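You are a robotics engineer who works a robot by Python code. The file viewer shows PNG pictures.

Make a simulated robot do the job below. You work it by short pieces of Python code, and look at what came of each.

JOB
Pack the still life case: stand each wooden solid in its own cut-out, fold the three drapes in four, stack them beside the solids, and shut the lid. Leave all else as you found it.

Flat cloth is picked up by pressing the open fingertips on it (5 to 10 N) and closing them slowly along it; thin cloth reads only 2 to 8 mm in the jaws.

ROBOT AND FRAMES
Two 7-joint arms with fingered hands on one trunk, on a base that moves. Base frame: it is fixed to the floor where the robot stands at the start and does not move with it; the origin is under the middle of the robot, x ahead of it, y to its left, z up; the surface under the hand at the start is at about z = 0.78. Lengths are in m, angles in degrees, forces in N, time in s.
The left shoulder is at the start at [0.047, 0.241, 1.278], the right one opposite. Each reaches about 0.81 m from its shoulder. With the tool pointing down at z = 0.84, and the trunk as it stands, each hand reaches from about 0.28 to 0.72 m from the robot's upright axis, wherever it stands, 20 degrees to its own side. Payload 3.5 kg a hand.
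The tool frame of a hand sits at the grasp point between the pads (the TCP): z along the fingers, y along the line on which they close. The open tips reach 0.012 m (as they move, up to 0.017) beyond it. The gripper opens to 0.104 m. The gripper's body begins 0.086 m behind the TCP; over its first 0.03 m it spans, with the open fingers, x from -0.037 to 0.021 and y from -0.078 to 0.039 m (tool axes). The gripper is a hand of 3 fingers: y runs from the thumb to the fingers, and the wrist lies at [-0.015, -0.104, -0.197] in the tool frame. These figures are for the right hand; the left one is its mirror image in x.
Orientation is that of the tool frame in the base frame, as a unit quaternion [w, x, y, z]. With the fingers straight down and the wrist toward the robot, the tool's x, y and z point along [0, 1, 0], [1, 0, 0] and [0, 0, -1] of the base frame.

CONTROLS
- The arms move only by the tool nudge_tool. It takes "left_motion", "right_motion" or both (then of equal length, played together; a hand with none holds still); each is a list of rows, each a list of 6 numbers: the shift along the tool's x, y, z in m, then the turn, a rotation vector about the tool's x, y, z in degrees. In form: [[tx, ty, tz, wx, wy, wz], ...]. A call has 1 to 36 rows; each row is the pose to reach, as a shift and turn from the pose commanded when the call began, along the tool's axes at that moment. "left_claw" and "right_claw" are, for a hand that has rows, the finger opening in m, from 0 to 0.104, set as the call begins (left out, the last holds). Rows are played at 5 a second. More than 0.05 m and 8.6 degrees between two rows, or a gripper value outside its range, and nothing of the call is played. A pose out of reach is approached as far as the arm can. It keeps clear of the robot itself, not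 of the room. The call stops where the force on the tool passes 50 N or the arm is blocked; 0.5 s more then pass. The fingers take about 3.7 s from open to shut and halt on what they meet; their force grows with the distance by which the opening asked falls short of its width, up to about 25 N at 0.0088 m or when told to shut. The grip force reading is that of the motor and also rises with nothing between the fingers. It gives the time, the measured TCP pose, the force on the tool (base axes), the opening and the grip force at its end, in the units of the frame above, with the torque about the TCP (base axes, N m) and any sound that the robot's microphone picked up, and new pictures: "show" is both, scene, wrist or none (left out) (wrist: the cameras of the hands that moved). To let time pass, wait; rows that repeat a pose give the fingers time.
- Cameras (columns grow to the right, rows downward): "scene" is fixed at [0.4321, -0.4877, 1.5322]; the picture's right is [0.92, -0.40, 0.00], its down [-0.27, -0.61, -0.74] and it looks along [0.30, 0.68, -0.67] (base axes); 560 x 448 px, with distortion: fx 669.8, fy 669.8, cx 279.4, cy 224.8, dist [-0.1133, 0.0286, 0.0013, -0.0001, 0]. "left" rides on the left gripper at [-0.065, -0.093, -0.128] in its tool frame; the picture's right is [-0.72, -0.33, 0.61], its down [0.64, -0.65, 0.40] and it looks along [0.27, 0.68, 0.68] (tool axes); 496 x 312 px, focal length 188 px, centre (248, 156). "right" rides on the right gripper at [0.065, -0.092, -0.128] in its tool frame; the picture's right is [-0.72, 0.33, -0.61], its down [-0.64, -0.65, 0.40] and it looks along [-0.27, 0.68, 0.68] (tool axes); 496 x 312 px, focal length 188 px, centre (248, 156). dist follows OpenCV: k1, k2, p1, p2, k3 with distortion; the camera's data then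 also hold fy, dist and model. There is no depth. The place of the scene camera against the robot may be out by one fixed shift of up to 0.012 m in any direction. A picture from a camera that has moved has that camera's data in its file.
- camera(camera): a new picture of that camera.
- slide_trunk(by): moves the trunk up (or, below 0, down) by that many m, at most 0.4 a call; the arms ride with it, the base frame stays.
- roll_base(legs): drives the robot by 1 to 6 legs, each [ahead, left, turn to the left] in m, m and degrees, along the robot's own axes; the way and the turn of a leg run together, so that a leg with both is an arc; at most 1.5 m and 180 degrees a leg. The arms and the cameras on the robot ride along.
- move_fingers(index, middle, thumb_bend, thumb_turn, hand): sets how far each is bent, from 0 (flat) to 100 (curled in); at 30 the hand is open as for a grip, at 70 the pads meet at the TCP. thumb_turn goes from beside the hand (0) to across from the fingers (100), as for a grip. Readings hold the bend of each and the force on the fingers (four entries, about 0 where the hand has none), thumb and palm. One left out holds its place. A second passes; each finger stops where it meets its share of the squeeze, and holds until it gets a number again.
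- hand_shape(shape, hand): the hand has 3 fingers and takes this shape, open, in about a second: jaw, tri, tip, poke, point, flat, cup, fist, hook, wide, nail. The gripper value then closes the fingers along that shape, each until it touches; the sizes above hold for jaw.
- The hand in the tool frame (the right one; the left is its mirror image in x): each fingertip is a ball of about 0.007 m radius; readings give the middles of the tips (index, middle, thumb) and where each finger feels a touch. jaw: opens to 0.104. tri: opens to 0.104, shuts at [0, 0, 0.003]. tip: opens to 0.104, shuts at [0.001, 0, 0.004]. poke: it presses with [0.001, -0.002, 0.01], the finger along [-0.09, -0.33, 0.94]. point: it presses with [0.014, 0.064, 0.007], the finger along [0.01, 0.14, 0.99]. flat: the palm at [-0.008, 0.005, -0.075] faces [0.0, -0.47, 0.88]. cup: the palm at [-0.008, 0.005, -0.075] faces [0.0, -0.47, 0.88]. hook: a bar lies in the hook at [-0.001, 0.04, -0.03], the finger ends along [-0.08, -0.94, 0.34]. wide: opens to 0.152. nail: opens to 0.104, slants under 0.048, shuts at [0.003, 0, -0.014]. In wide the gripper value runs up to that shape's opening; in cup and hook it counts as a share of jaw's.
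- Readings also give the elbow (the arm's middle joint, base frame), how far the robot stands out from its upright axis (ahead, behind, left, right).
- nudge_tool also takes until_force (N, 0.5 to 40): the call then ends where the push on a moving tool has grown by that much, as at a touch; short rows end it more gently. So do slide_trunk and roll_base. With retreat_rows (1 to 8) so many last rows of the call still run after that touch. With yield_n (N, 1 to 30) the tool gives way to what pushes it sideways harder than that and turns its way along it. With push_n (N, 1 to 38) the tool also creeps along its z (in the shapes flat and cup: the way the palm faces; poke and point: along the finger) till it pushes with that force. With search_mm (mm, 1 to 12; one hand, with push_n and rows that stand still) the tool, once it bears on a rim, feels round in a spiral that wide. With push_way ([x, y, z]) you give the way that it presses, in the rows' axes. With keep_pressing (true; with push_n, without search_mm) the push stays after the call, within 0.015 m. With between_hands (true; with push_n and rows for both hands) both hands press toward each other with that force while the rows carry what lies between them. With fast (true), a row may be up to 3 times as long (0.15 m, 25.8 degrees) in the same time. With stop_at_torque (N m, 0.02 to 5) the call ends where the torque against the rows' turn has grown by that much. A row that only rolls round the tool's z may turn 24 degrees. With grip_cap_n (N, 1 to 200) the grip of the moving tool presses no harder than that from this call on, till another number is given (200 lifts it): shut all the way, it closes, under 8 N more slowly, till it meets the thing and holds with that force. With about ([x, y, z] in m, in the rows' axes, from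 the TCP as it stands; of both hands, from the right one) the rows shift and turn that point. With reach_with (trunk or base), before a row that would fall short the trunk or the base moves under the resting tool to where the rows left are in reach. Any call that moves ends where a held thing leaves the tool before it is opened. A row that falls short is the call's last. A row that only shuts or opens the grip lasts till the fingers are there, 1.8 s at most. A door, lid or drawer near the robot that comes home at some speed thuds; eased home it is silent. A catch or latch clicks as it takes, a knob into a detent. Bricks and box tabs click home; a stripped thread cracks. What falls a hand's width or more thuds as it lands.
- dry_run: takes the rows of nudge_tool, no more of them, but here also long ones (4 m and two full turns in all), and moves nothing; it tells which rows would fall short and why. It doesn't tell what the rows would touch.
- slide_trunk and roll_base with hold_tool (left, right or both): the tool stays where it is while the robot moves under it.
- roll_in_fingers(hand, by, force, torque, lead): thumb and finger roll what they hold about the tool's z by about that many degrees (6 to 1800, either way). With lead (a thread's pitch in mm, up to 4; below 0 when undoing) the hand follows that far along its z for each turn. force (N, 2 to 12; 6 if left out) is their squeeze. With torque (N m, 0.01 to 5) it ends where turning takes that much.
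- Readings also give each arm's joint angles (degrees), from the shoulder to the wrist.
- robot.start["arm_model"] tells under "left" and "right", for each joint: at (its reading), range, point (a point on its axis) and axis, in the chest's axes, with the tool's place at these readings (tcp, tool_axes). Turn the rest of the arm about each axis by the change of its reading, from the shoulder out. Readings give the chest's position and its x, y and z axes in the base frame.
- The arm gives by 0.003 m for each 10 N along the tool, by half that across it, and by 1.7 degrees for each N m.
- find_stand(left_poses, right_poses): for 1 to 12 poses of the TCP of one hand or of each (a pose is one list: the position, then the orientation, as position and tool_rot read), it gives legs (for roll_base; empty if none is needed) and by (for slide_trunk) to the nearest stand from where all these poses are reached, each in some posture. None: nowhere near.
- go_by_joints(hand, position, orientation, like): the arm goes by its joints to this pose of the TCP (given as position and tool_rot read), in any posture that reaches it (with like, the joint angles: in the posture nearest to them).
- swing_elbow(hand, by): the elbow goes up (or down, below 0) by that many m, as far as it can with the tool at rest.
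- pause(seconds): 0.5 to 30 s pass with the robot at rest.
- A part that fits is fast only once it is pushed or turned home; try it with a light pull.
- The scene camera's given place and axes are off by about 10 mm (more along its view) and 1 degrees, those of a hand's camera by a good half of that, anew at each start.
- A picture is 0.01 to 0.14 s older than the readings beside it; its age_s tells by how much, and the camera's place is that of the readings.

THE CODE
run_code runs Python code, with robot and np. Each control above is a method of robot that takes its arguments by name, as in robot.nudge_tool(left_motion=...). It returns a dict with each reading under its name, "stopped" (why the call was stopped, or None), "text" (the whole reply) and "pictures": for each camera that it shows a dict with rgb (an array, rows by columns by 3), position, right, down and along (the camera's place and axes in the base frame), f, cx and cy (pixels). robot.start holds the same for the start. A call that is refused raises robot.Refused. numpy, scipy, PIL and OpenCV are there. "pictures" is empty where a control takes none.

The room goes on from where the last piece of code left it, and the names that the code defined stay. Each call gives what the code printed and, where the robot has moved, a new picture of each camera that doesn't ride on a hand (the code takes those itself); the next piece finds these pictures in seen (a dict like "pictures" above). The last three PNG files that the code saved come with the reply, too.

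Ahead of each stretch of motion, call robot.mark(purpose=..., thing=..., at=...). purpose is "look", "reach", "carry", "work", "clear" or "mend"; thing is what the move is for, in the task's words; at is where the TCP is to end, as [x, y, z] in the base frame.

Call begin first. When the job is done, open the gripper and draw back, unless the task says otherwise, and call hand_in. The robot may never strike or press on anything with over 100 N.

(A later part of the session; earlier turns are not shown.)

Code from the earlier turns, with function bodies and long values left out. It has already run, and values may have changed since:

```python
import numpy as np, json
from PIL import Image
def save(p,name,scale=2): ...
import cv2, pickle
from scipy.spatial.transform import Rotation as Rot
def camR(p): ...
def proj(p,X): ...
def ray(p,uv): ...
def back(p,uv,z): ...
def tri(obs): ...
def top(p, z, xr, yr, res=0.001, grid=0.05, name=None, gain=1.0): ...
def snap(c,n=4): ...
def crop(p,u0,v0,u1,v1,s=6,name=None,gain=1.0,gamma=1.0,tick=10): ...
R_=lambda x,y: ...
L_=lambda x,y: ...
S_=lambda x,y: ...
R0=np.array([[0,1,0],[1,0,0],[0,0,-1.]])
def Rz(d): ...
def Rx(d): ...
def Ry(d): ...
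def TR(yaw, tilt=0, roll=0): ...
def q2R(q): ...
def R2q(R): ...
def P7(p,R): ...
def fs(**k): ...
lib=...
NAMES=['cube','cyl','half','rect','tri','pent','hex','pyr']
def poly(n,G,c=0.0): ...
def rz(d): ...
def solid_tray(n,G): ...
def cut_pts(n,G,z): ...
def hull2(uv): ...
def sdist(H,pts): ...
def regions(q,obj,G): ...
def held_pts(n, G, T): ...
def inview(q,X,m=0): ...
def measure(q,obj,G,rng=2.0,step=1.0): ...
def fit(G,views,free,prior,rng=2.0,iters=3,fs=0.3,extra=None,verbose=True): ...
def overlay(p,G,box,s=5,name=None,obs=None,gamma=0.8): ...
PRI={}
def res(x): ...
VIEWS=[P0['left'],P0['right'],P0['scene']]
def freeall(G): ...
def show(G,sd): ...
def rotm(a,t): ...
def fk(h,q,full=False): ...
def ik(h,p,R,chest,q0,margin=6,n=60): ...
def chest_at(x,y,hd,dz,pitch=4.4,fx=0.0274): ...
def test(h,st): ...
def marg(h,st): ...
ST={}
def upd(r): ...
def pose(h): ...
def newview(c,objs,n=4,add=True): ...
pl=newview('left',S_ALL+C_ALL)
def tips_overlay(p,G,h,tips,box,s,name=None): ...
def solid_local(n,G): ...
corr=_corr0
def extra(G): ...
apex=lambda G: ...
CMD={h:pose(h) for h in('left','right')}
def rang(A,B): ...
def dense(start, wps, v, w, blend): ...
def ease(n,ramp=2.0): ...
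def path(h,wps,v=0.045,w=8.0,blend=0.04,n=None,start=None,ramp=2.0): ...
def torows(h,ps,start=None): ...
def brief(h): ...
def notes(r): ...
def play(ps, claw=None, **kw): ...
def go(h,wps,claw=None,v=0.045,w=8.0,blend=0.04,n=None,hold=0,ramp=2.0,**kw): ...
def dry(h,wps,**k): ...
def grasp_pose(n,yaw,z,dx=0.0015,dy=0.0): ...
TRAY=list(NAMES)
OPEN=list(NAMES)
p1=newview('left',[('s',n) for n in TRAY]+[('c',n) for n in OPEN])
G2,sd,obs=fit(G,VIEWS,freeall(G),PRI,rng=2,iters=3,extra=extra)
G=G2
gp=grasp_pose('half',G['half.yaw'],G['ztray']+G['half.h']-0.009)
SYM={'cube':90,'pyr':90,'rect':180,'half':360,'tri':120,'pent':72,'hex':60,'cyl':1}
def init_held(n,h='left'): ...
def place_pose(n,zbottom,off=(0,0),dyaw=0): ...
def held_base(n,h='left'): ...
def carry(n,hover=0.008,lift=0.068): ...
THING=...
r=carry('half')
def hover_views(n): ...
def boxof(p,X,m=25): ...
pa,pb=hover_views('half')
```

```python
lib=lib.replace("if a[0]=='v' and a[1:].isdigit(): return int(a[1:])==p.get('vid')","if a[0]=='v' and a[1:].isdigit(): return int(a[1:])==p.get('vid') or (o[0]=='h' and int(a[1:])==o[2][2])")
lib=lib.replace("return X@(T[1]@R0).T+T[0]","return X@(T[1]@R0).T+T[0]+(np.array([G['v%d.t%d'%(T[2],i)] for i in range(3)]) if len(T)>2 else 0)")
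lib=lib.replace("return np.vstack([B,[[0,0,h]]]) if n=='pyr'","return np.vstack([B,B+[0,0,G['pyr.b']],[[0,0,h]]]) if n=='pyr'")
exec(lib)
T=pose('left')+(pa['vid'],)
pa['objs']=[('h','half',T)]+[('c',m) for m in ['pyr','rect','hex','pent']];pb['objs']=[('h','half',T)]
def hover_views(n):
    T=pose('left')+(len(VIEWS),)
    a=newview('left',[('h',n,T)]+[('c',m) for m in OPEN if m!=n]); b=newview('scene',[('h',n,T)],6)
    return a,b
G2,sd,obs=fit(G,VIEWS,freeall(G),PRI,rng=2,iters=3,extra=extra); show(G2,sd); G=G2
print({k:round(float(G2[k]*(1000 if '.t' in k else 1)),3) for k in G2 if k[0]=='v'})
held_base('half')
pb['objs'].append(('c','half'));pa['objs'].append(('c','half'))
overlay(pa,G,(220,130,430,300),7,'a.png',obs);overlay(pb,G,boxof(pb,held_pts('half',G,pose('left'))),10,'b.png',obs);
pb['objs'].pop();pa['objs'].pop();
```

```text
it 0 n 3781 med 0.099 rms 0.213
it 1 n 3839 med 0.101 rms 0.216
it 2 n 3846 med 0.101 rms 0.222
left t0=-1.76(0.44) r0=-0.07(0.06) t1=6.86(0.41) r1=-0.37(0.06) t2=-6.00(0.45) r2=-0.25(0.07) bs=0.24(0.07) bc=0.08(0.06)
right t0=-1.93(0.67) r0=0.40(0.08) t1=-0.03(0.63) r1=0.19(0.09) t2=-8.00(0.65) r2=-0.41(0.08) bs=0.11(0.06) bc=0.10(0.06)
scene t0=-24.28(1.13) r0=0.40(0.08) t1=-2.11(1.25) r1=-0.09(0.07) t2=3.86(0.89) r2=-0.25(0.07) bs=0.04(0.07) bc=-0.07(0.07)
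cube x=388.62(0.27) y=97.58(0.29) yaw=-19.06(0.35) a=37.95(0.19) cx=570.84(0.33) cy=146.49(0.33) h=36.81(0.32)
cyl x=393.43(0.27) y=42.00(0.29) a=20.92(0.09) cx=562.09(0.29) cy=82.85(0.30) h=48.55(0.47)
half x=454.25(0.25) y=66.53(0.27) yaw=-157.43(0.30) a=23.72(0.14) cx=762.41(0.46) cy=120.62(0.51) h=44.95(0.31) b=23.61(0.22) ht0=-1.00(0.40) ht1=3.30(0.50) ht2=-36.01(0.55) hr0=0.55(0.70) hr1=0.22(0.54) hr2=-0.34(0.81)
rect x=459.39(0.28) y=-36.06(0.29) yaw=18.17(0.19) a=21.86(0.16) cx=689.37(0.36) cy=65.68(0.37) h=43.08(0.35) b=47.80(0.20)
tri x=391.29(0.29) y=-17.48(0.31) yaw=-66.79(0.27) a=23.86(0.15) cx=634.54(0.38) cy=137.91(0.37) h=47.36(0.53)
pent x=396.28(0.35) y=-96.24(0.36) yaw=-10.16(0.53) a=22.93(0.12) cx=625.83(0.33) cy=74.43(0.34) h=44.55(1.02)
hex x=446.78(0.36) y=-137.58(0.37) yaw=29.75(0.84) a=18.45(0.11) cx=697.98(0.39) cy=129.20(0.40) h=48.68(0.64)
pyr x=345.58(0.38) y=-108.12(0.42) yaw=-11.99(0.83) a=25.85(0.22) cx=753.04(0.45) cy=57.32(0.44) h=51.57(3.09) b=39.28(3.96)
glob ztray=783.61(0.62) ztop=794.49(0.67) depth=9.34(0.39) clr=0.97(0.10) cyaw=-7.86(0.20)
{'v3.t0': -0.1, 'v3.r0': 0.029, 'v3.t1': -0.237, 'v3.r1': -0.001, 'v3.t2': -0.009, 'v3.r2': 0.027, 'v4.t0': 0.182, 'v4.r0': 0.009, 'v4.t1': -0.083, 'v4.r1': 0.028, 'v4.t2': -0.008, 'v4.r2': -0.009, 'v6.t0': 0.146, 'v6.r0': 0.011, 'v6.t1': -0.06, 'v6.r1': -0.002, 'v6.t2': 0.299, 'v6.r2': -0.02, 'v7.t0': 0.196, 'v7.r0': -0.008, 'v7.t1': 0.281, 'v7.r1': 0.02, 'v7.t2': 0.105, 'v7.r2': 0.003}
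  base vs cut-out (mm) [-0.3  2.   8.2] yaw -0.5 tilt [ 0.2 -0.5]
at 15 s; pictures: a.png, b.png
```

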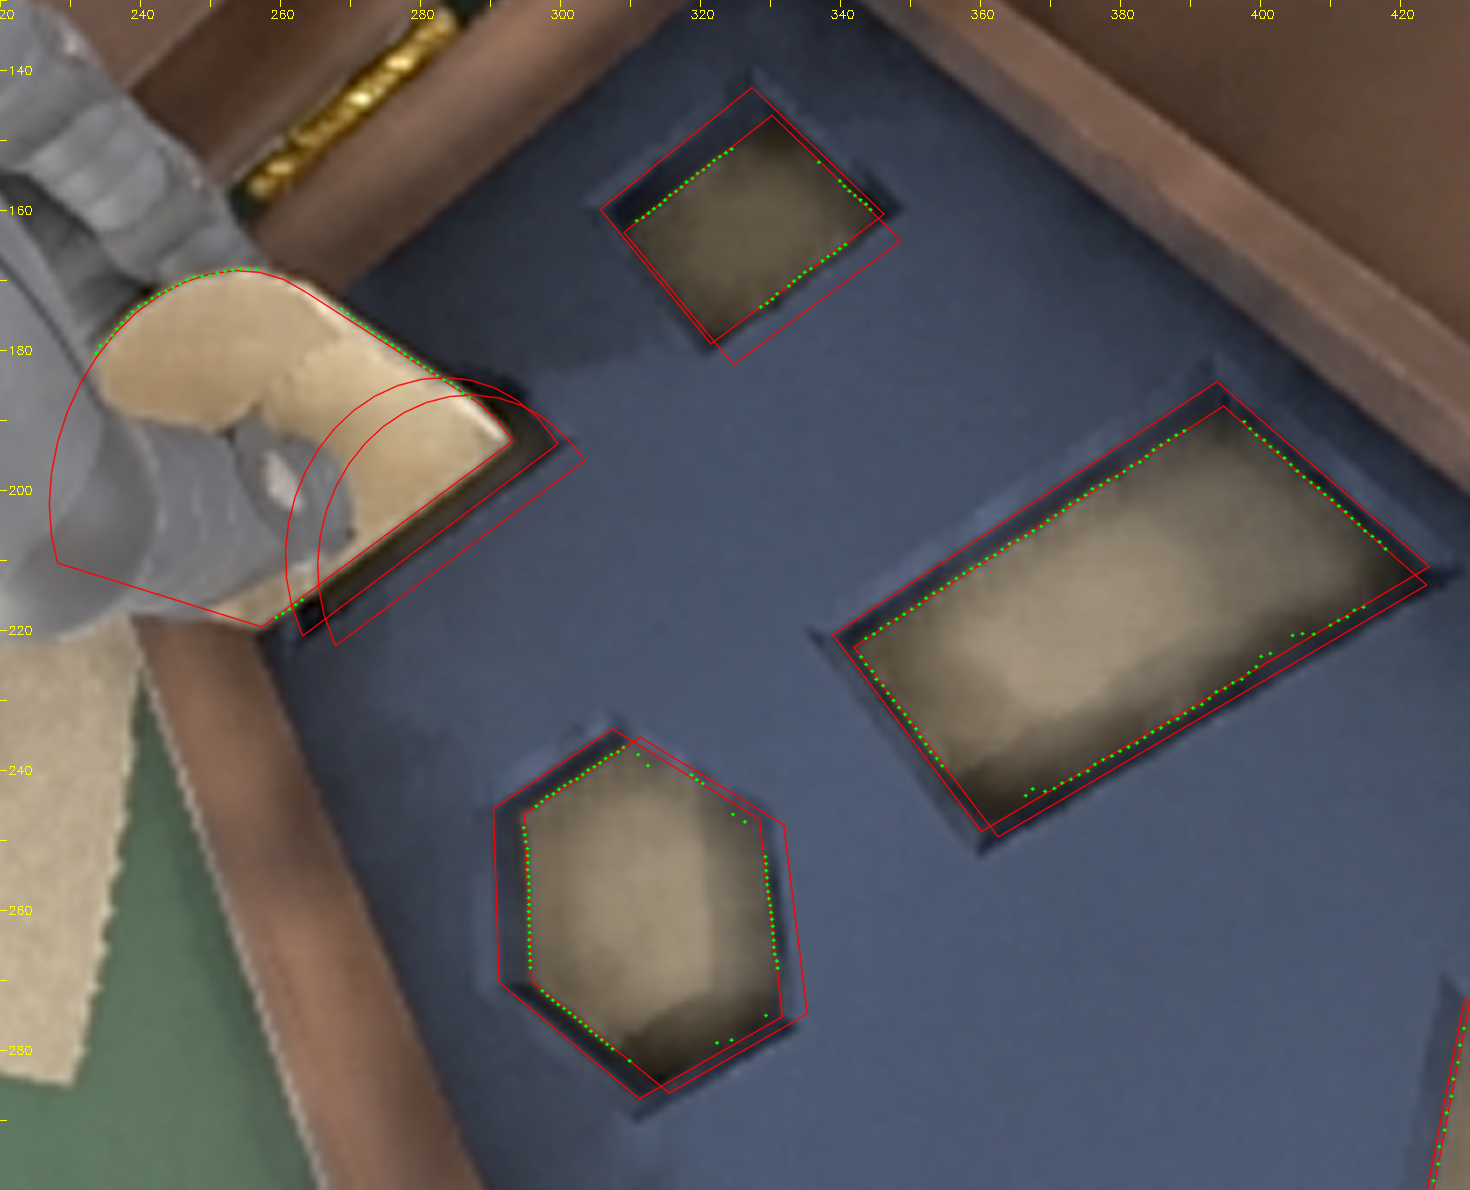

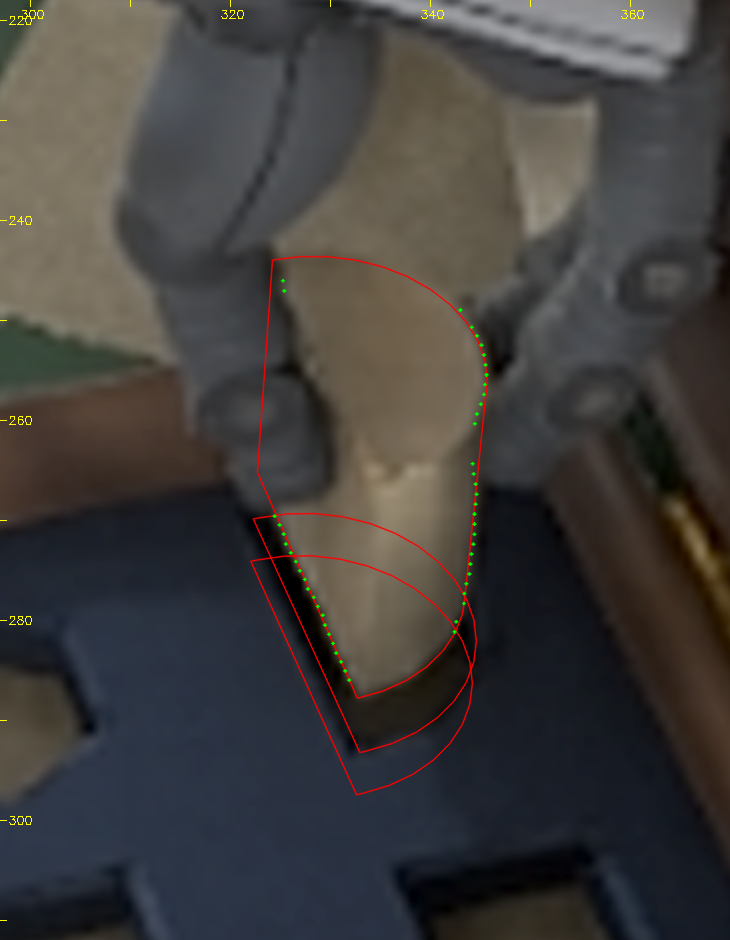

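```python
lib=lib.replace("else: ok&=(tan(co)<tan(ci)-0.06)&(co[:,0]<0.85*ci[:,0])","else: ok&=((tan(co)<tan(ci)-0.06)&(co[:,0]<0.85*ci[:,0]))|((co[:,0]<0.55*ci[:,0])&(tan(ci)>0.1))")
exec(lib)
def insert(n,extra_down=0.0015,F=5,zend=None):
    e=pose('left')[0]-CMD['left'][0]; e[2]=0
    a=place_pose(n,G['ztop']+0.004); b=place_pose(n,G['ztop']-G['depth']-extra_down if zend is None else zend)
    r=go('left',[(a[0]-e,a[1],0.001),(b[0]-e,b[1])],v=0.005,ramp=1.0,until_force=F); held_base(n); return r
r=insert('half')
p=snap('left',2);crop(p,200,130,360,260,7,'a.png');
```

```text
left t=16.0 p=[0.7624 0.1175 0.8311] yaw=-7.5 err=[0. 0. 0.]/0.00 F=[-0.3, -1.2, -0.6] w=0.0170 g=14.3 ff=[9.5, 3.3, 0.1, 0.0, 12.9, 0.0] stop=stopped in row 4 (left hand): the force on the tool changed by as much as was asked; the commanded pose now lies on the row's line, as far along as the tool got
  ! left_touch [[-0.0048, 0.0091, 0.0033], [0.0099, 0.0088, 0.0029], [0.0001, -0.0132, 0.0027]]
  ! left joints allow a turn about the tool's z of [30.0, -60.0]
  ! stopped in row 4 (left hand) the force on the tool changed by as much as was asked; the commanded pose now lies on the row's line, as far along as the tool got
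  base vs cut-out (mm) [-0.5 -0.1  0.6] yaw -0.0 tilt [0.  0.1]
at 16 s; pictures: scene, a.png
```

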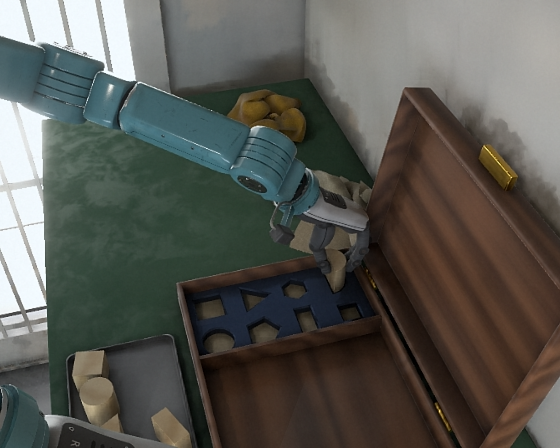

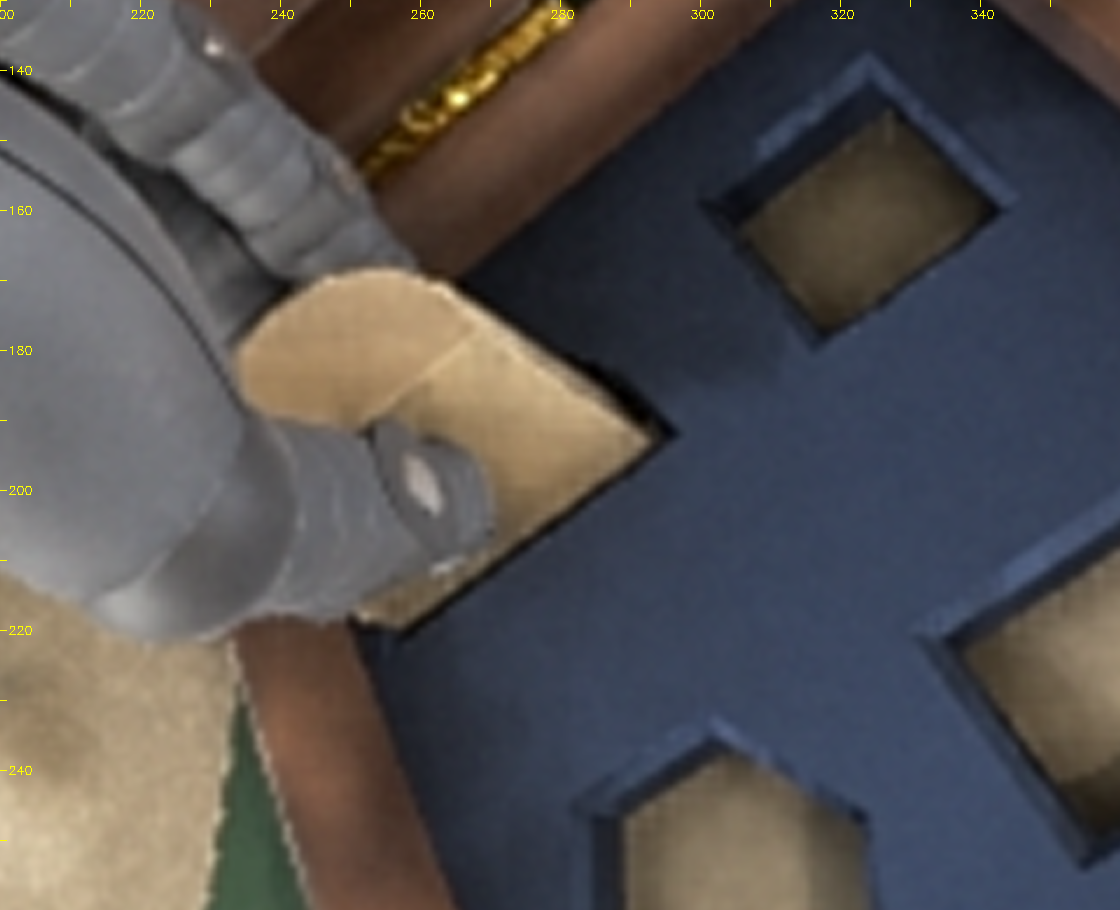

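```python
print(ST['left_wrist_torque'],ST['left_fingertips'])
pa,pb=hover_views('half'); pa['objs']=[o for o in pa['objs'] if o[0]=='h' or o[1] in('pyr','rect','hex','pent')]
G2,sd,obs=fit(G,VIEWS,freeall(G),PRI,rng=2,iters=2,extra=extra); G=G2
def show1(n): show(G,{k:v for k,v in sd.items() if k.startswith(n+'.') or '.' not in k})
show1('half');held_base('half')
print({k:round(float(G2[k]*(1000 if '.t' in k else 1)),3) for k in G2 if k[:2] in('v7','v9')})
def ov2(p,n,box,s,name):
    o=overlay(p,G,box,s,None,obs,gamma=0.55); q=corr(p,G); g=dict(G); g['clr']+=0.0025
    for m in OPEN:
        for X,col in((cut_pts(m,G,G['ztop']),(255,255,0)),(cut_pts(m,g,G['ztop']+0.0025),(0,255,255))):
            if inview(q,X): cv2.polylines(o,[((hull2(proj(q,X))-box[:2])*s*16).astype(np.int32)],True,col,1,cv2.LINE_AA,4)
    Image.fromarray(o).save(name)
ov2(pa,'half',(225,130,350,250),10,'a.png');ov2(pb,'half',(300,240,370,325),14,'b.png')
```

```text
[0.05, -0.02, 0.05] [[-0.0061, 0.0133, 0.0043], [0.0117, 0.0143, 0.0027], [0.0004, -0.0178, 0.0029]]
it 0 n 4543 med 0.1 rms 0.229
it 1 n 4554 med 0.098 rms 0.231
half x=454.18(0.24) y=66.47(0.27) yaw=-157.49(0.29) a=23.74(0.12) cx=762.31(0.41) cy=120.38(0.45) h=44.89(0.26) b=23.69(0.20) ht0=-0.98(0.34) ht1=3.52(0.35) ht2=-35.88(0.51) hr0=1.28(0.36) hr1=0.06(0.39) hr2=-0.02(0.34)
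glob ztray=783.45(0.58) ztop=794.41(0.60) depth=9.52(0.35) clr=0.99(0.09) cyaw=-7.84(0.16)
  base vs cut-out (mm) [-0.3  0.3  0.8] yaw 0.3 tilt [-0.2 -0.6]
{'v7.t0': 0.068, 'v7.r0': 0.026, 'v7.t1': 0.18, 'v7.r1': 0.032, 'v7.t2': 0.102, 'v7.r2': 0.031, 'v9.t0': 0.17, 'v9.r0': -0.034, 'v9.t1': 0.164, 'v9.r1': -0.005, 'v9.t2': 0.042, 'v9.r2': -0.018}
at 16 s; pictures: a.png, b.png
```

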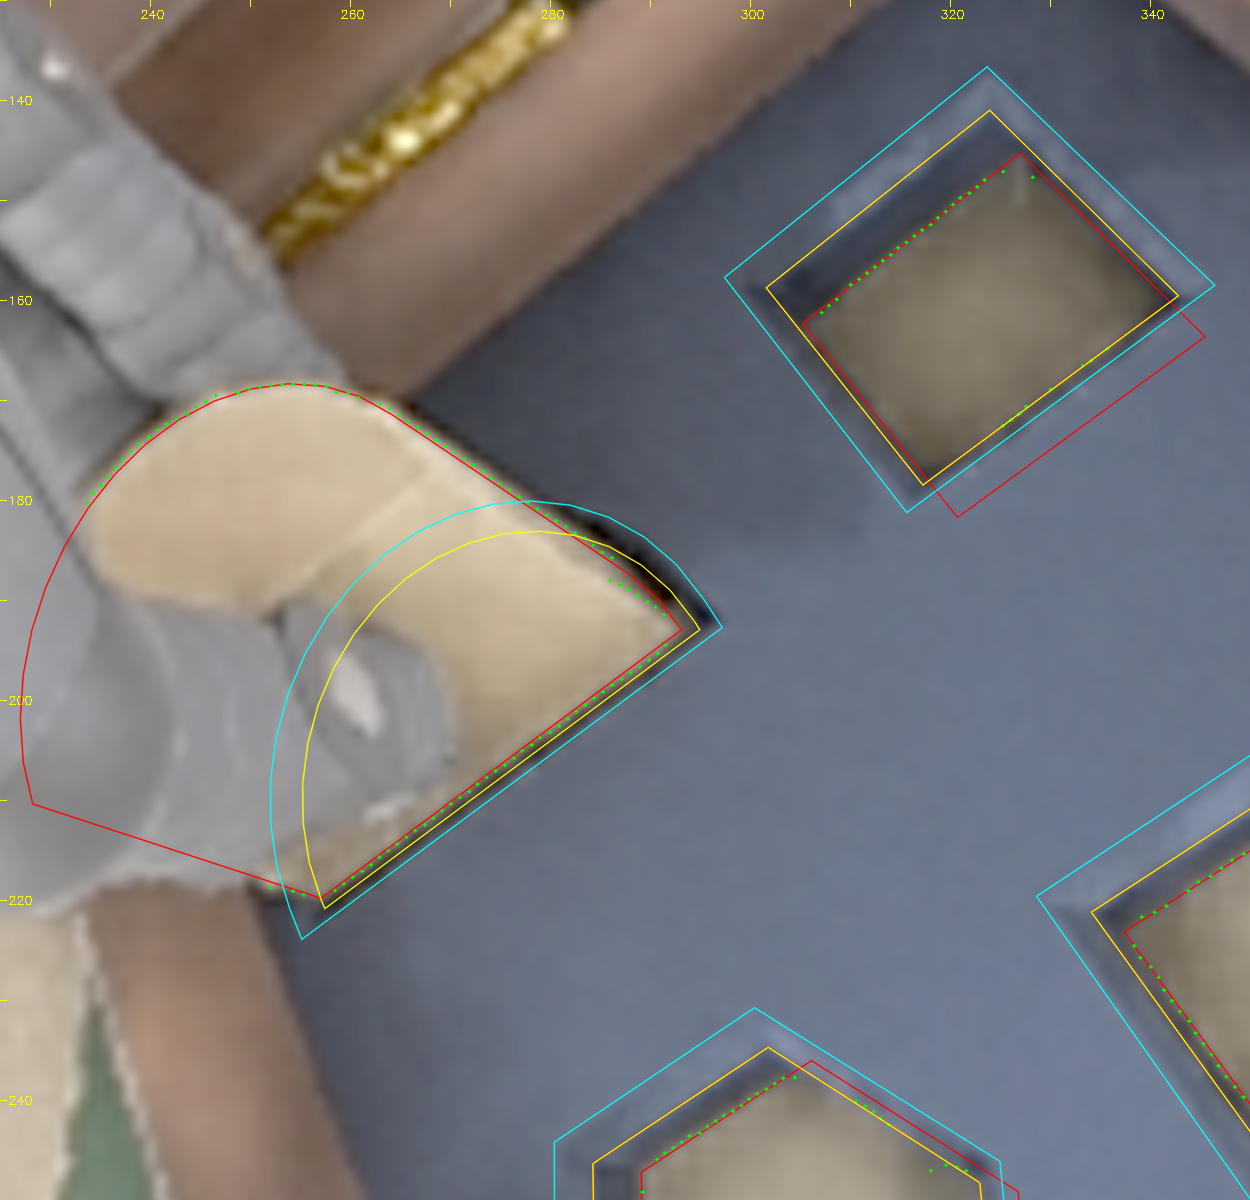

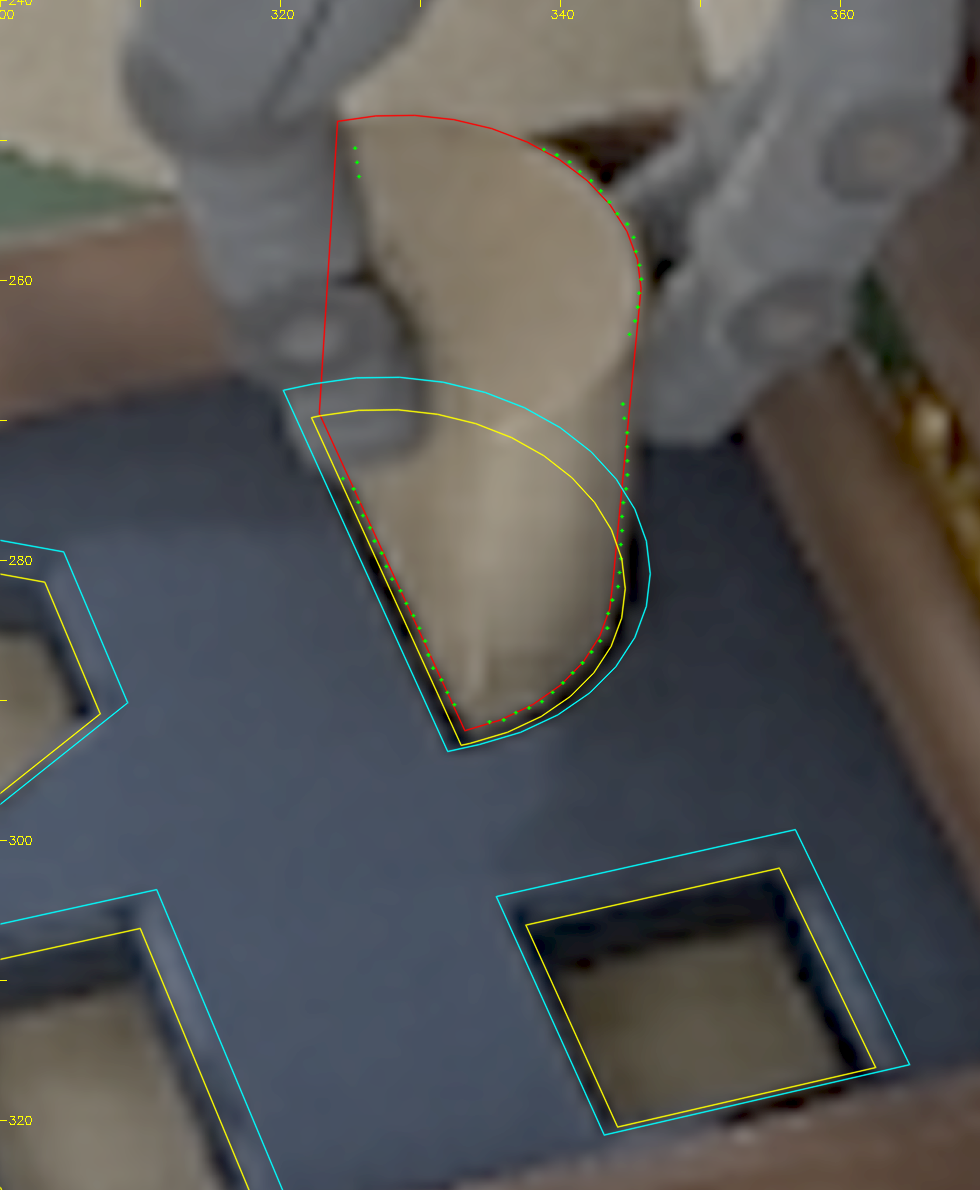

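```python
p,R=CMD['left']
r=go('left',[(p+[0,-0.0005,-0.002],R,0.0005),(p+[0,-0.0005,-0.0125],R)],v=0.003,ramp=1.0,until_force=7); held_base('half'); print(ST['left_wrist_torque'])
p=snap('left',2);crop(p,200,130,360,260,7,'a.png');
```

```text
left t=18.2 p=[0.7623 0.1169 0.8217] yaw=-7.5 err=[0. 0. 0.]/0.00 F=[0.5, 0.1, 1.3] w=0.0172 g=14.0 ff=[9.1, 5.5, 0.1, 0.0, 13.1, 0.0] stop=stopped in row 6 (left hand): the force on the tool changed by as much as was asked; the commanded pose now lies on the row's line, as far along as the tool got
  ! left_touch [[-0.0046, 0.0089, 0.0038], [0.0103, 0.0123, 0.0027], [-0.0005, -0.0128, 0.0023]]
  ! left joints allow a turn about the tool's z of [30.0, -60.0]
  ! stopped in row 6 (left hand) the force on the tool changed by as much as was asked; the commanded pose now lies on the row's line, as far along as the tool got
  base vs cut-out (mm) [-0.3 -0.3 -8.6] yaw 0.3 tilt [-0.4 -0.6]
[-0.06, 0.11, -0.03]
at 18 s; pictures: scene, a.png
```

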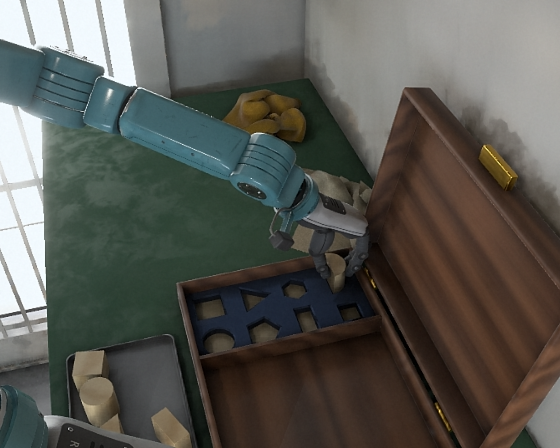

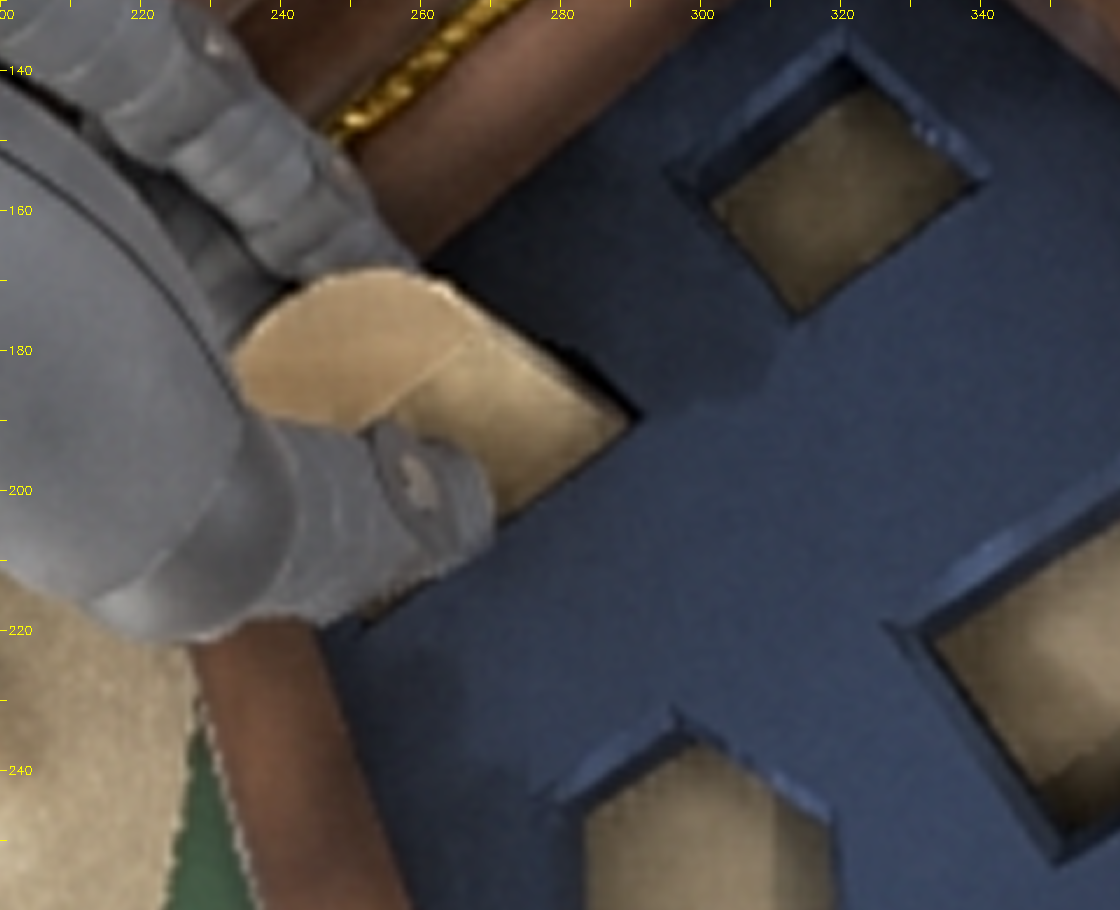

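```python
def tipgap(): 
    t=np.array(ST['left_fingertips']); return (t[0,1]+t[1,1])/2-t[2,1]
def release(n,more=0.011):
    robot.mark(purpose='clear',thing=THING[n],at=(CMD['left'][0]+[0,0,0.05]).tolist())
    r=go('left',[CMD['left']],claw=tipgap()-0.0145+more,n=1); OPEN.remove(n); print('  tips',ST['left_fingertips']); return r
def to_pregrasp(n,gp,up=0.05,above=0.042,claw=None):
    p,R=CMD['left']; robot.mark(purpose='reach',thing=THING[n],at=gp[0].tolist())
    zc=max(p[2]+up,0.875)+0.008
    return go('left',[(np.r_[p[:2],zc],R,0.022),(np.r_[gp[0][:2],zc],gp[1],0.02),(gp[0]+[0,0,above],gp[1])],claw=claw)
release('half')
gp=grasp_pose('pyr',G['pyr.yaw']-90,0.8135,dy=-0.001)
to_pregrasp('pyr',gp)
p1=newview('left',[('s',n) for n in TRAY]+[('c',n) for n in OPEN])
overlay(p1,G,(0,0,496,312),3,'a.png');
ps=snap('scene',3);crop(ps,170,230,390,370,6,'b.png',gamma=0.8);
```

```text
left t=19.7 p=[0.7612 0.1177 0.8218] yaw=-7.5 err=[-1.1  0.8  0.1]/0.00 F=[-3.7, 1.4, 3.6] w=0.0287 g=0.1 ff=[0.0, 5.3, 0.0, 0.1, 0.0, 0.0] stop=None
  ! left_mean force [-1.73, 0.64, 2.51]
  ! left_touch [None, [0.0116, 0.0307, 0.0015], None]
  ! right_mean force [0.03, 0.03, 0.03]
  ! left joints allow a turn about the tool's z of [30.0, -60.0]
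  tips [[-0.0061, 0.0176, 0.0039], [0.0115, 0.0182, 0.0014], [0.0005, -0.0236, 0.0014]]
left t=23.4 p=[ 0.3437 -0.1085  0.8549] yaw=-101.4 err=[-0.   0.5 -0.6]/0.19 F=[1.2, -0.1, 0.1] w=0.0269 g=0.1 ff=[0.0, 0.0, 0.0, 0.1, 0.1, 0.0] stop=None
  ! left joints allow a turn about the tool's z of [190.0, -100.0]
at 23 s; pictures: scene, a.png, b.png
```

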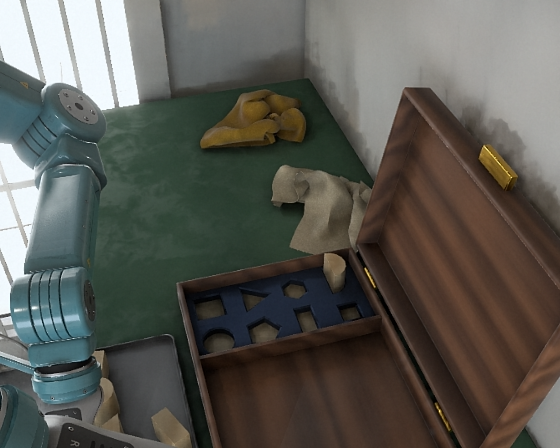

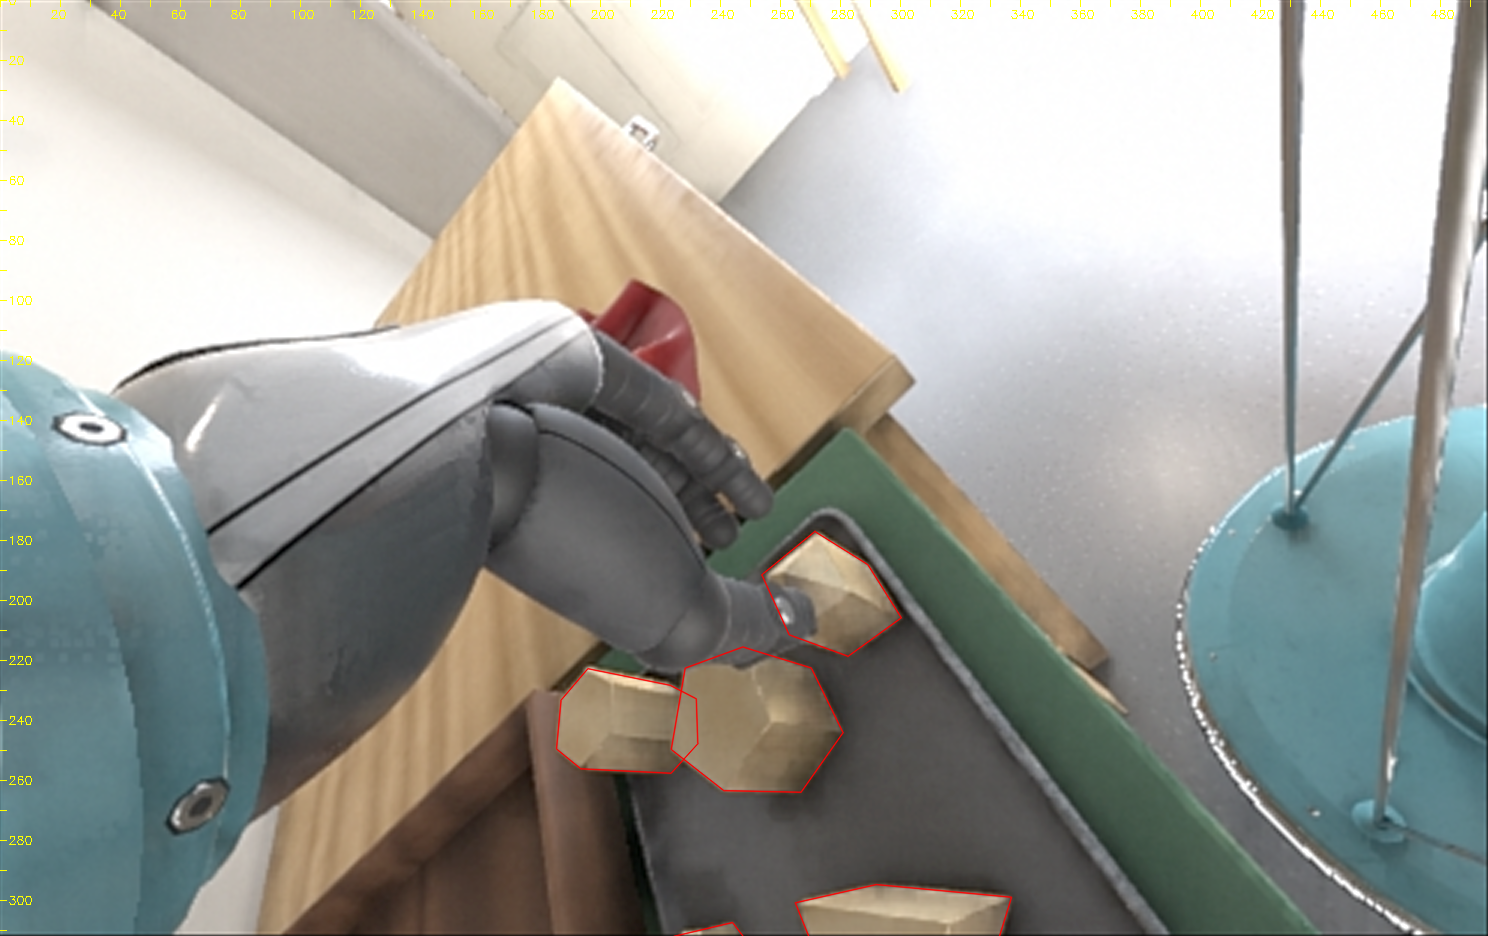

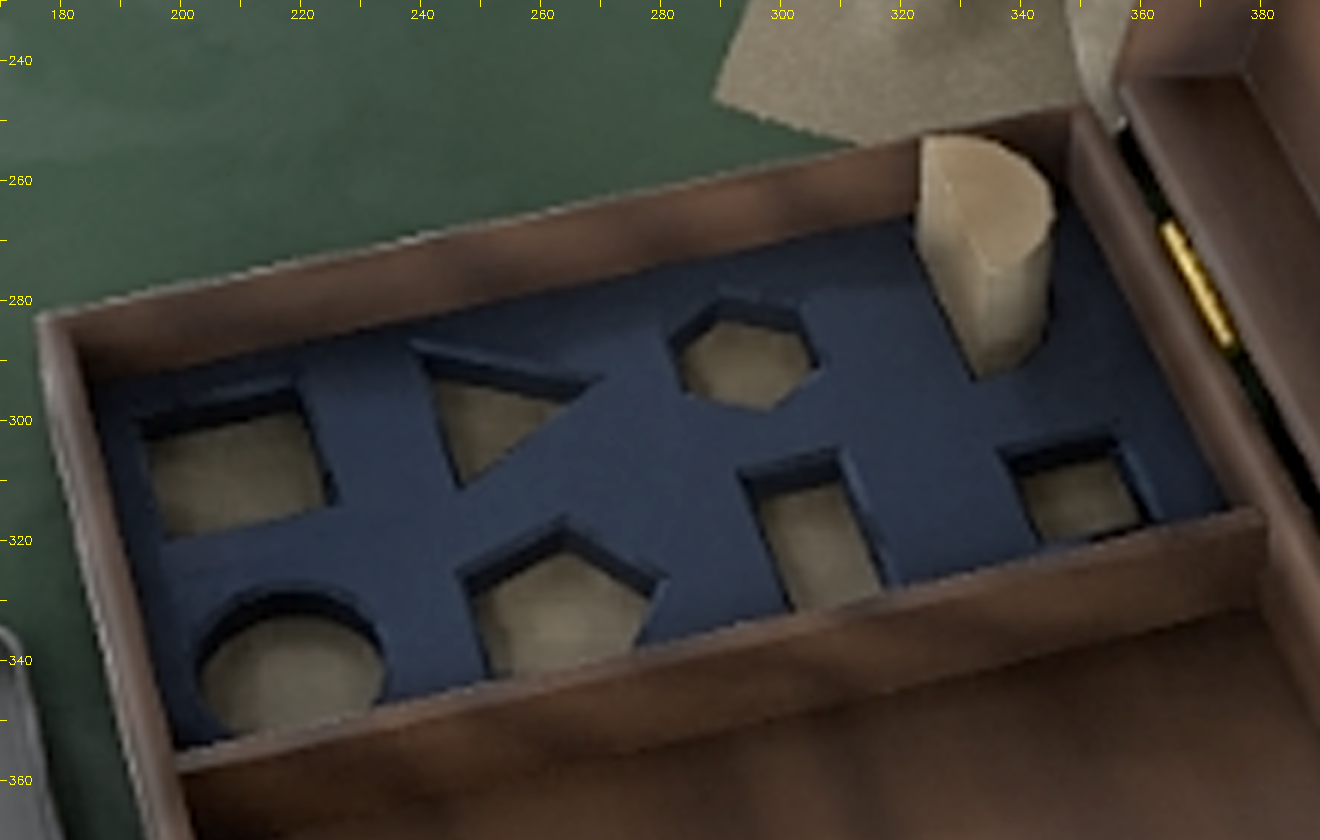

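```python
p1['objs']=[('s',n) for n in ['pyr','pent','hex','tri']]
G2,sd,obs=fit(G,VIEWS,freeall(G),PRI,rng=2,iters=2,extra=extra); G=G2; show1('pyr');show1('pent')
def caseO(): return np.array([np.mean([G[n+'.cx'] for n in NAMES]),np.mean([G[n+'.cy'] for n in NAMES]),0])
def C2B(X): return np.asarray(X,float)@rz(G['cyaw']).T+caseO()
def B2C(X): return (np.asarray(X,float)-caseO())@rz(G['cyaw'])
print({n:B2C([G[n+'.cx'],G[n+'.cy'],0])[:2].round(4) for n in NAMES})
def wire(p,lines,box,s,name=None,gamma=0.7):
    o=crop(p,*box,s,None,gamma=gamma); q=corr(p,G)
    for L in lines:
        L=np.array(L,float); X=np.vstack([np.linspace(a,b,30) for a,b in zip(L,L[1:])]); uv=proj(q,X); uv=uv[np.abs(uv).max(1)<2000]
        if len(uv)>1: cv2.polylines(o,[((uv-box[:2])*s*16).astype(np.int32)],False,(0,255,0),1,cv2.LINE_AA,4)
    if name: Image.fromarray(o).save(name)
    return o
def rect3(u0,u1,v0,v1,z): return C2B([[u0,v0,z],[u1,v0,z],[u1,v1,z],[u0,v1,z],[u0,v0,z]])
lines=[rect3(-.128,.128,-.064,.064,0.797),rect3(-.128,.128,-.29,.064,0.82),rect3(-.136,.136,-.298,.072,0.82),rect3(-.128,.128,-.069,-.064,0.814)]
wire(ps,lines,(160,230,460,448),5,'a.png');wire(pa,lines,(200,0,496,312),4,'b.png');wire(pl,lines,(230,90,460,312),6,'c.png');
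```

```text
it 0 n 4872 med 0.104 rms 0.234
it 1 n 4861 med 0.1 rms 0.235
pyr x=345.39(0.29) y=-108.34(0.32) yaw=-11.37(0.45) a=25.86(0.15) cx=752.97(0.39) cy=57.09(0.38) h=52.09(2.95) b=39.13(0.38)
glob ztray=783.47(0.56) ztop=794.42(0.60) depth=9.51(0.34) clr=1.00(0.09) cyaw=-7.83(0.15)
pent x=396.22(0.27) y=-96.34(0.29) yaw=-10.02(0.43) a=22.83(0.10) cx=625.79(0.28) cy=74.32(0.31) h=44.91(0.39)
glob ztray=783.47(0.56) ztop=794.42(0.60) depth=9.51(0.34) clr=1.00(0.09) cyaw=-7.83(0.15)
{'cube': array([-0.0964,  0.0319]), 'cyl': array([-0.0964, -0.0323]), 'half': array([0.0968, 0.0322]), 'rect': array([ 0.032 , -0.0321]), 'tri': array([-0.0321,  0.032 ]), 'pent': array([-0.0321, -0.032 ]), 'hex': array([0.032, 0.032]), 'pyr': array([ 0.0962, -0.0317])}
at 23 s; pictures: a.png, b.png, c.png
```

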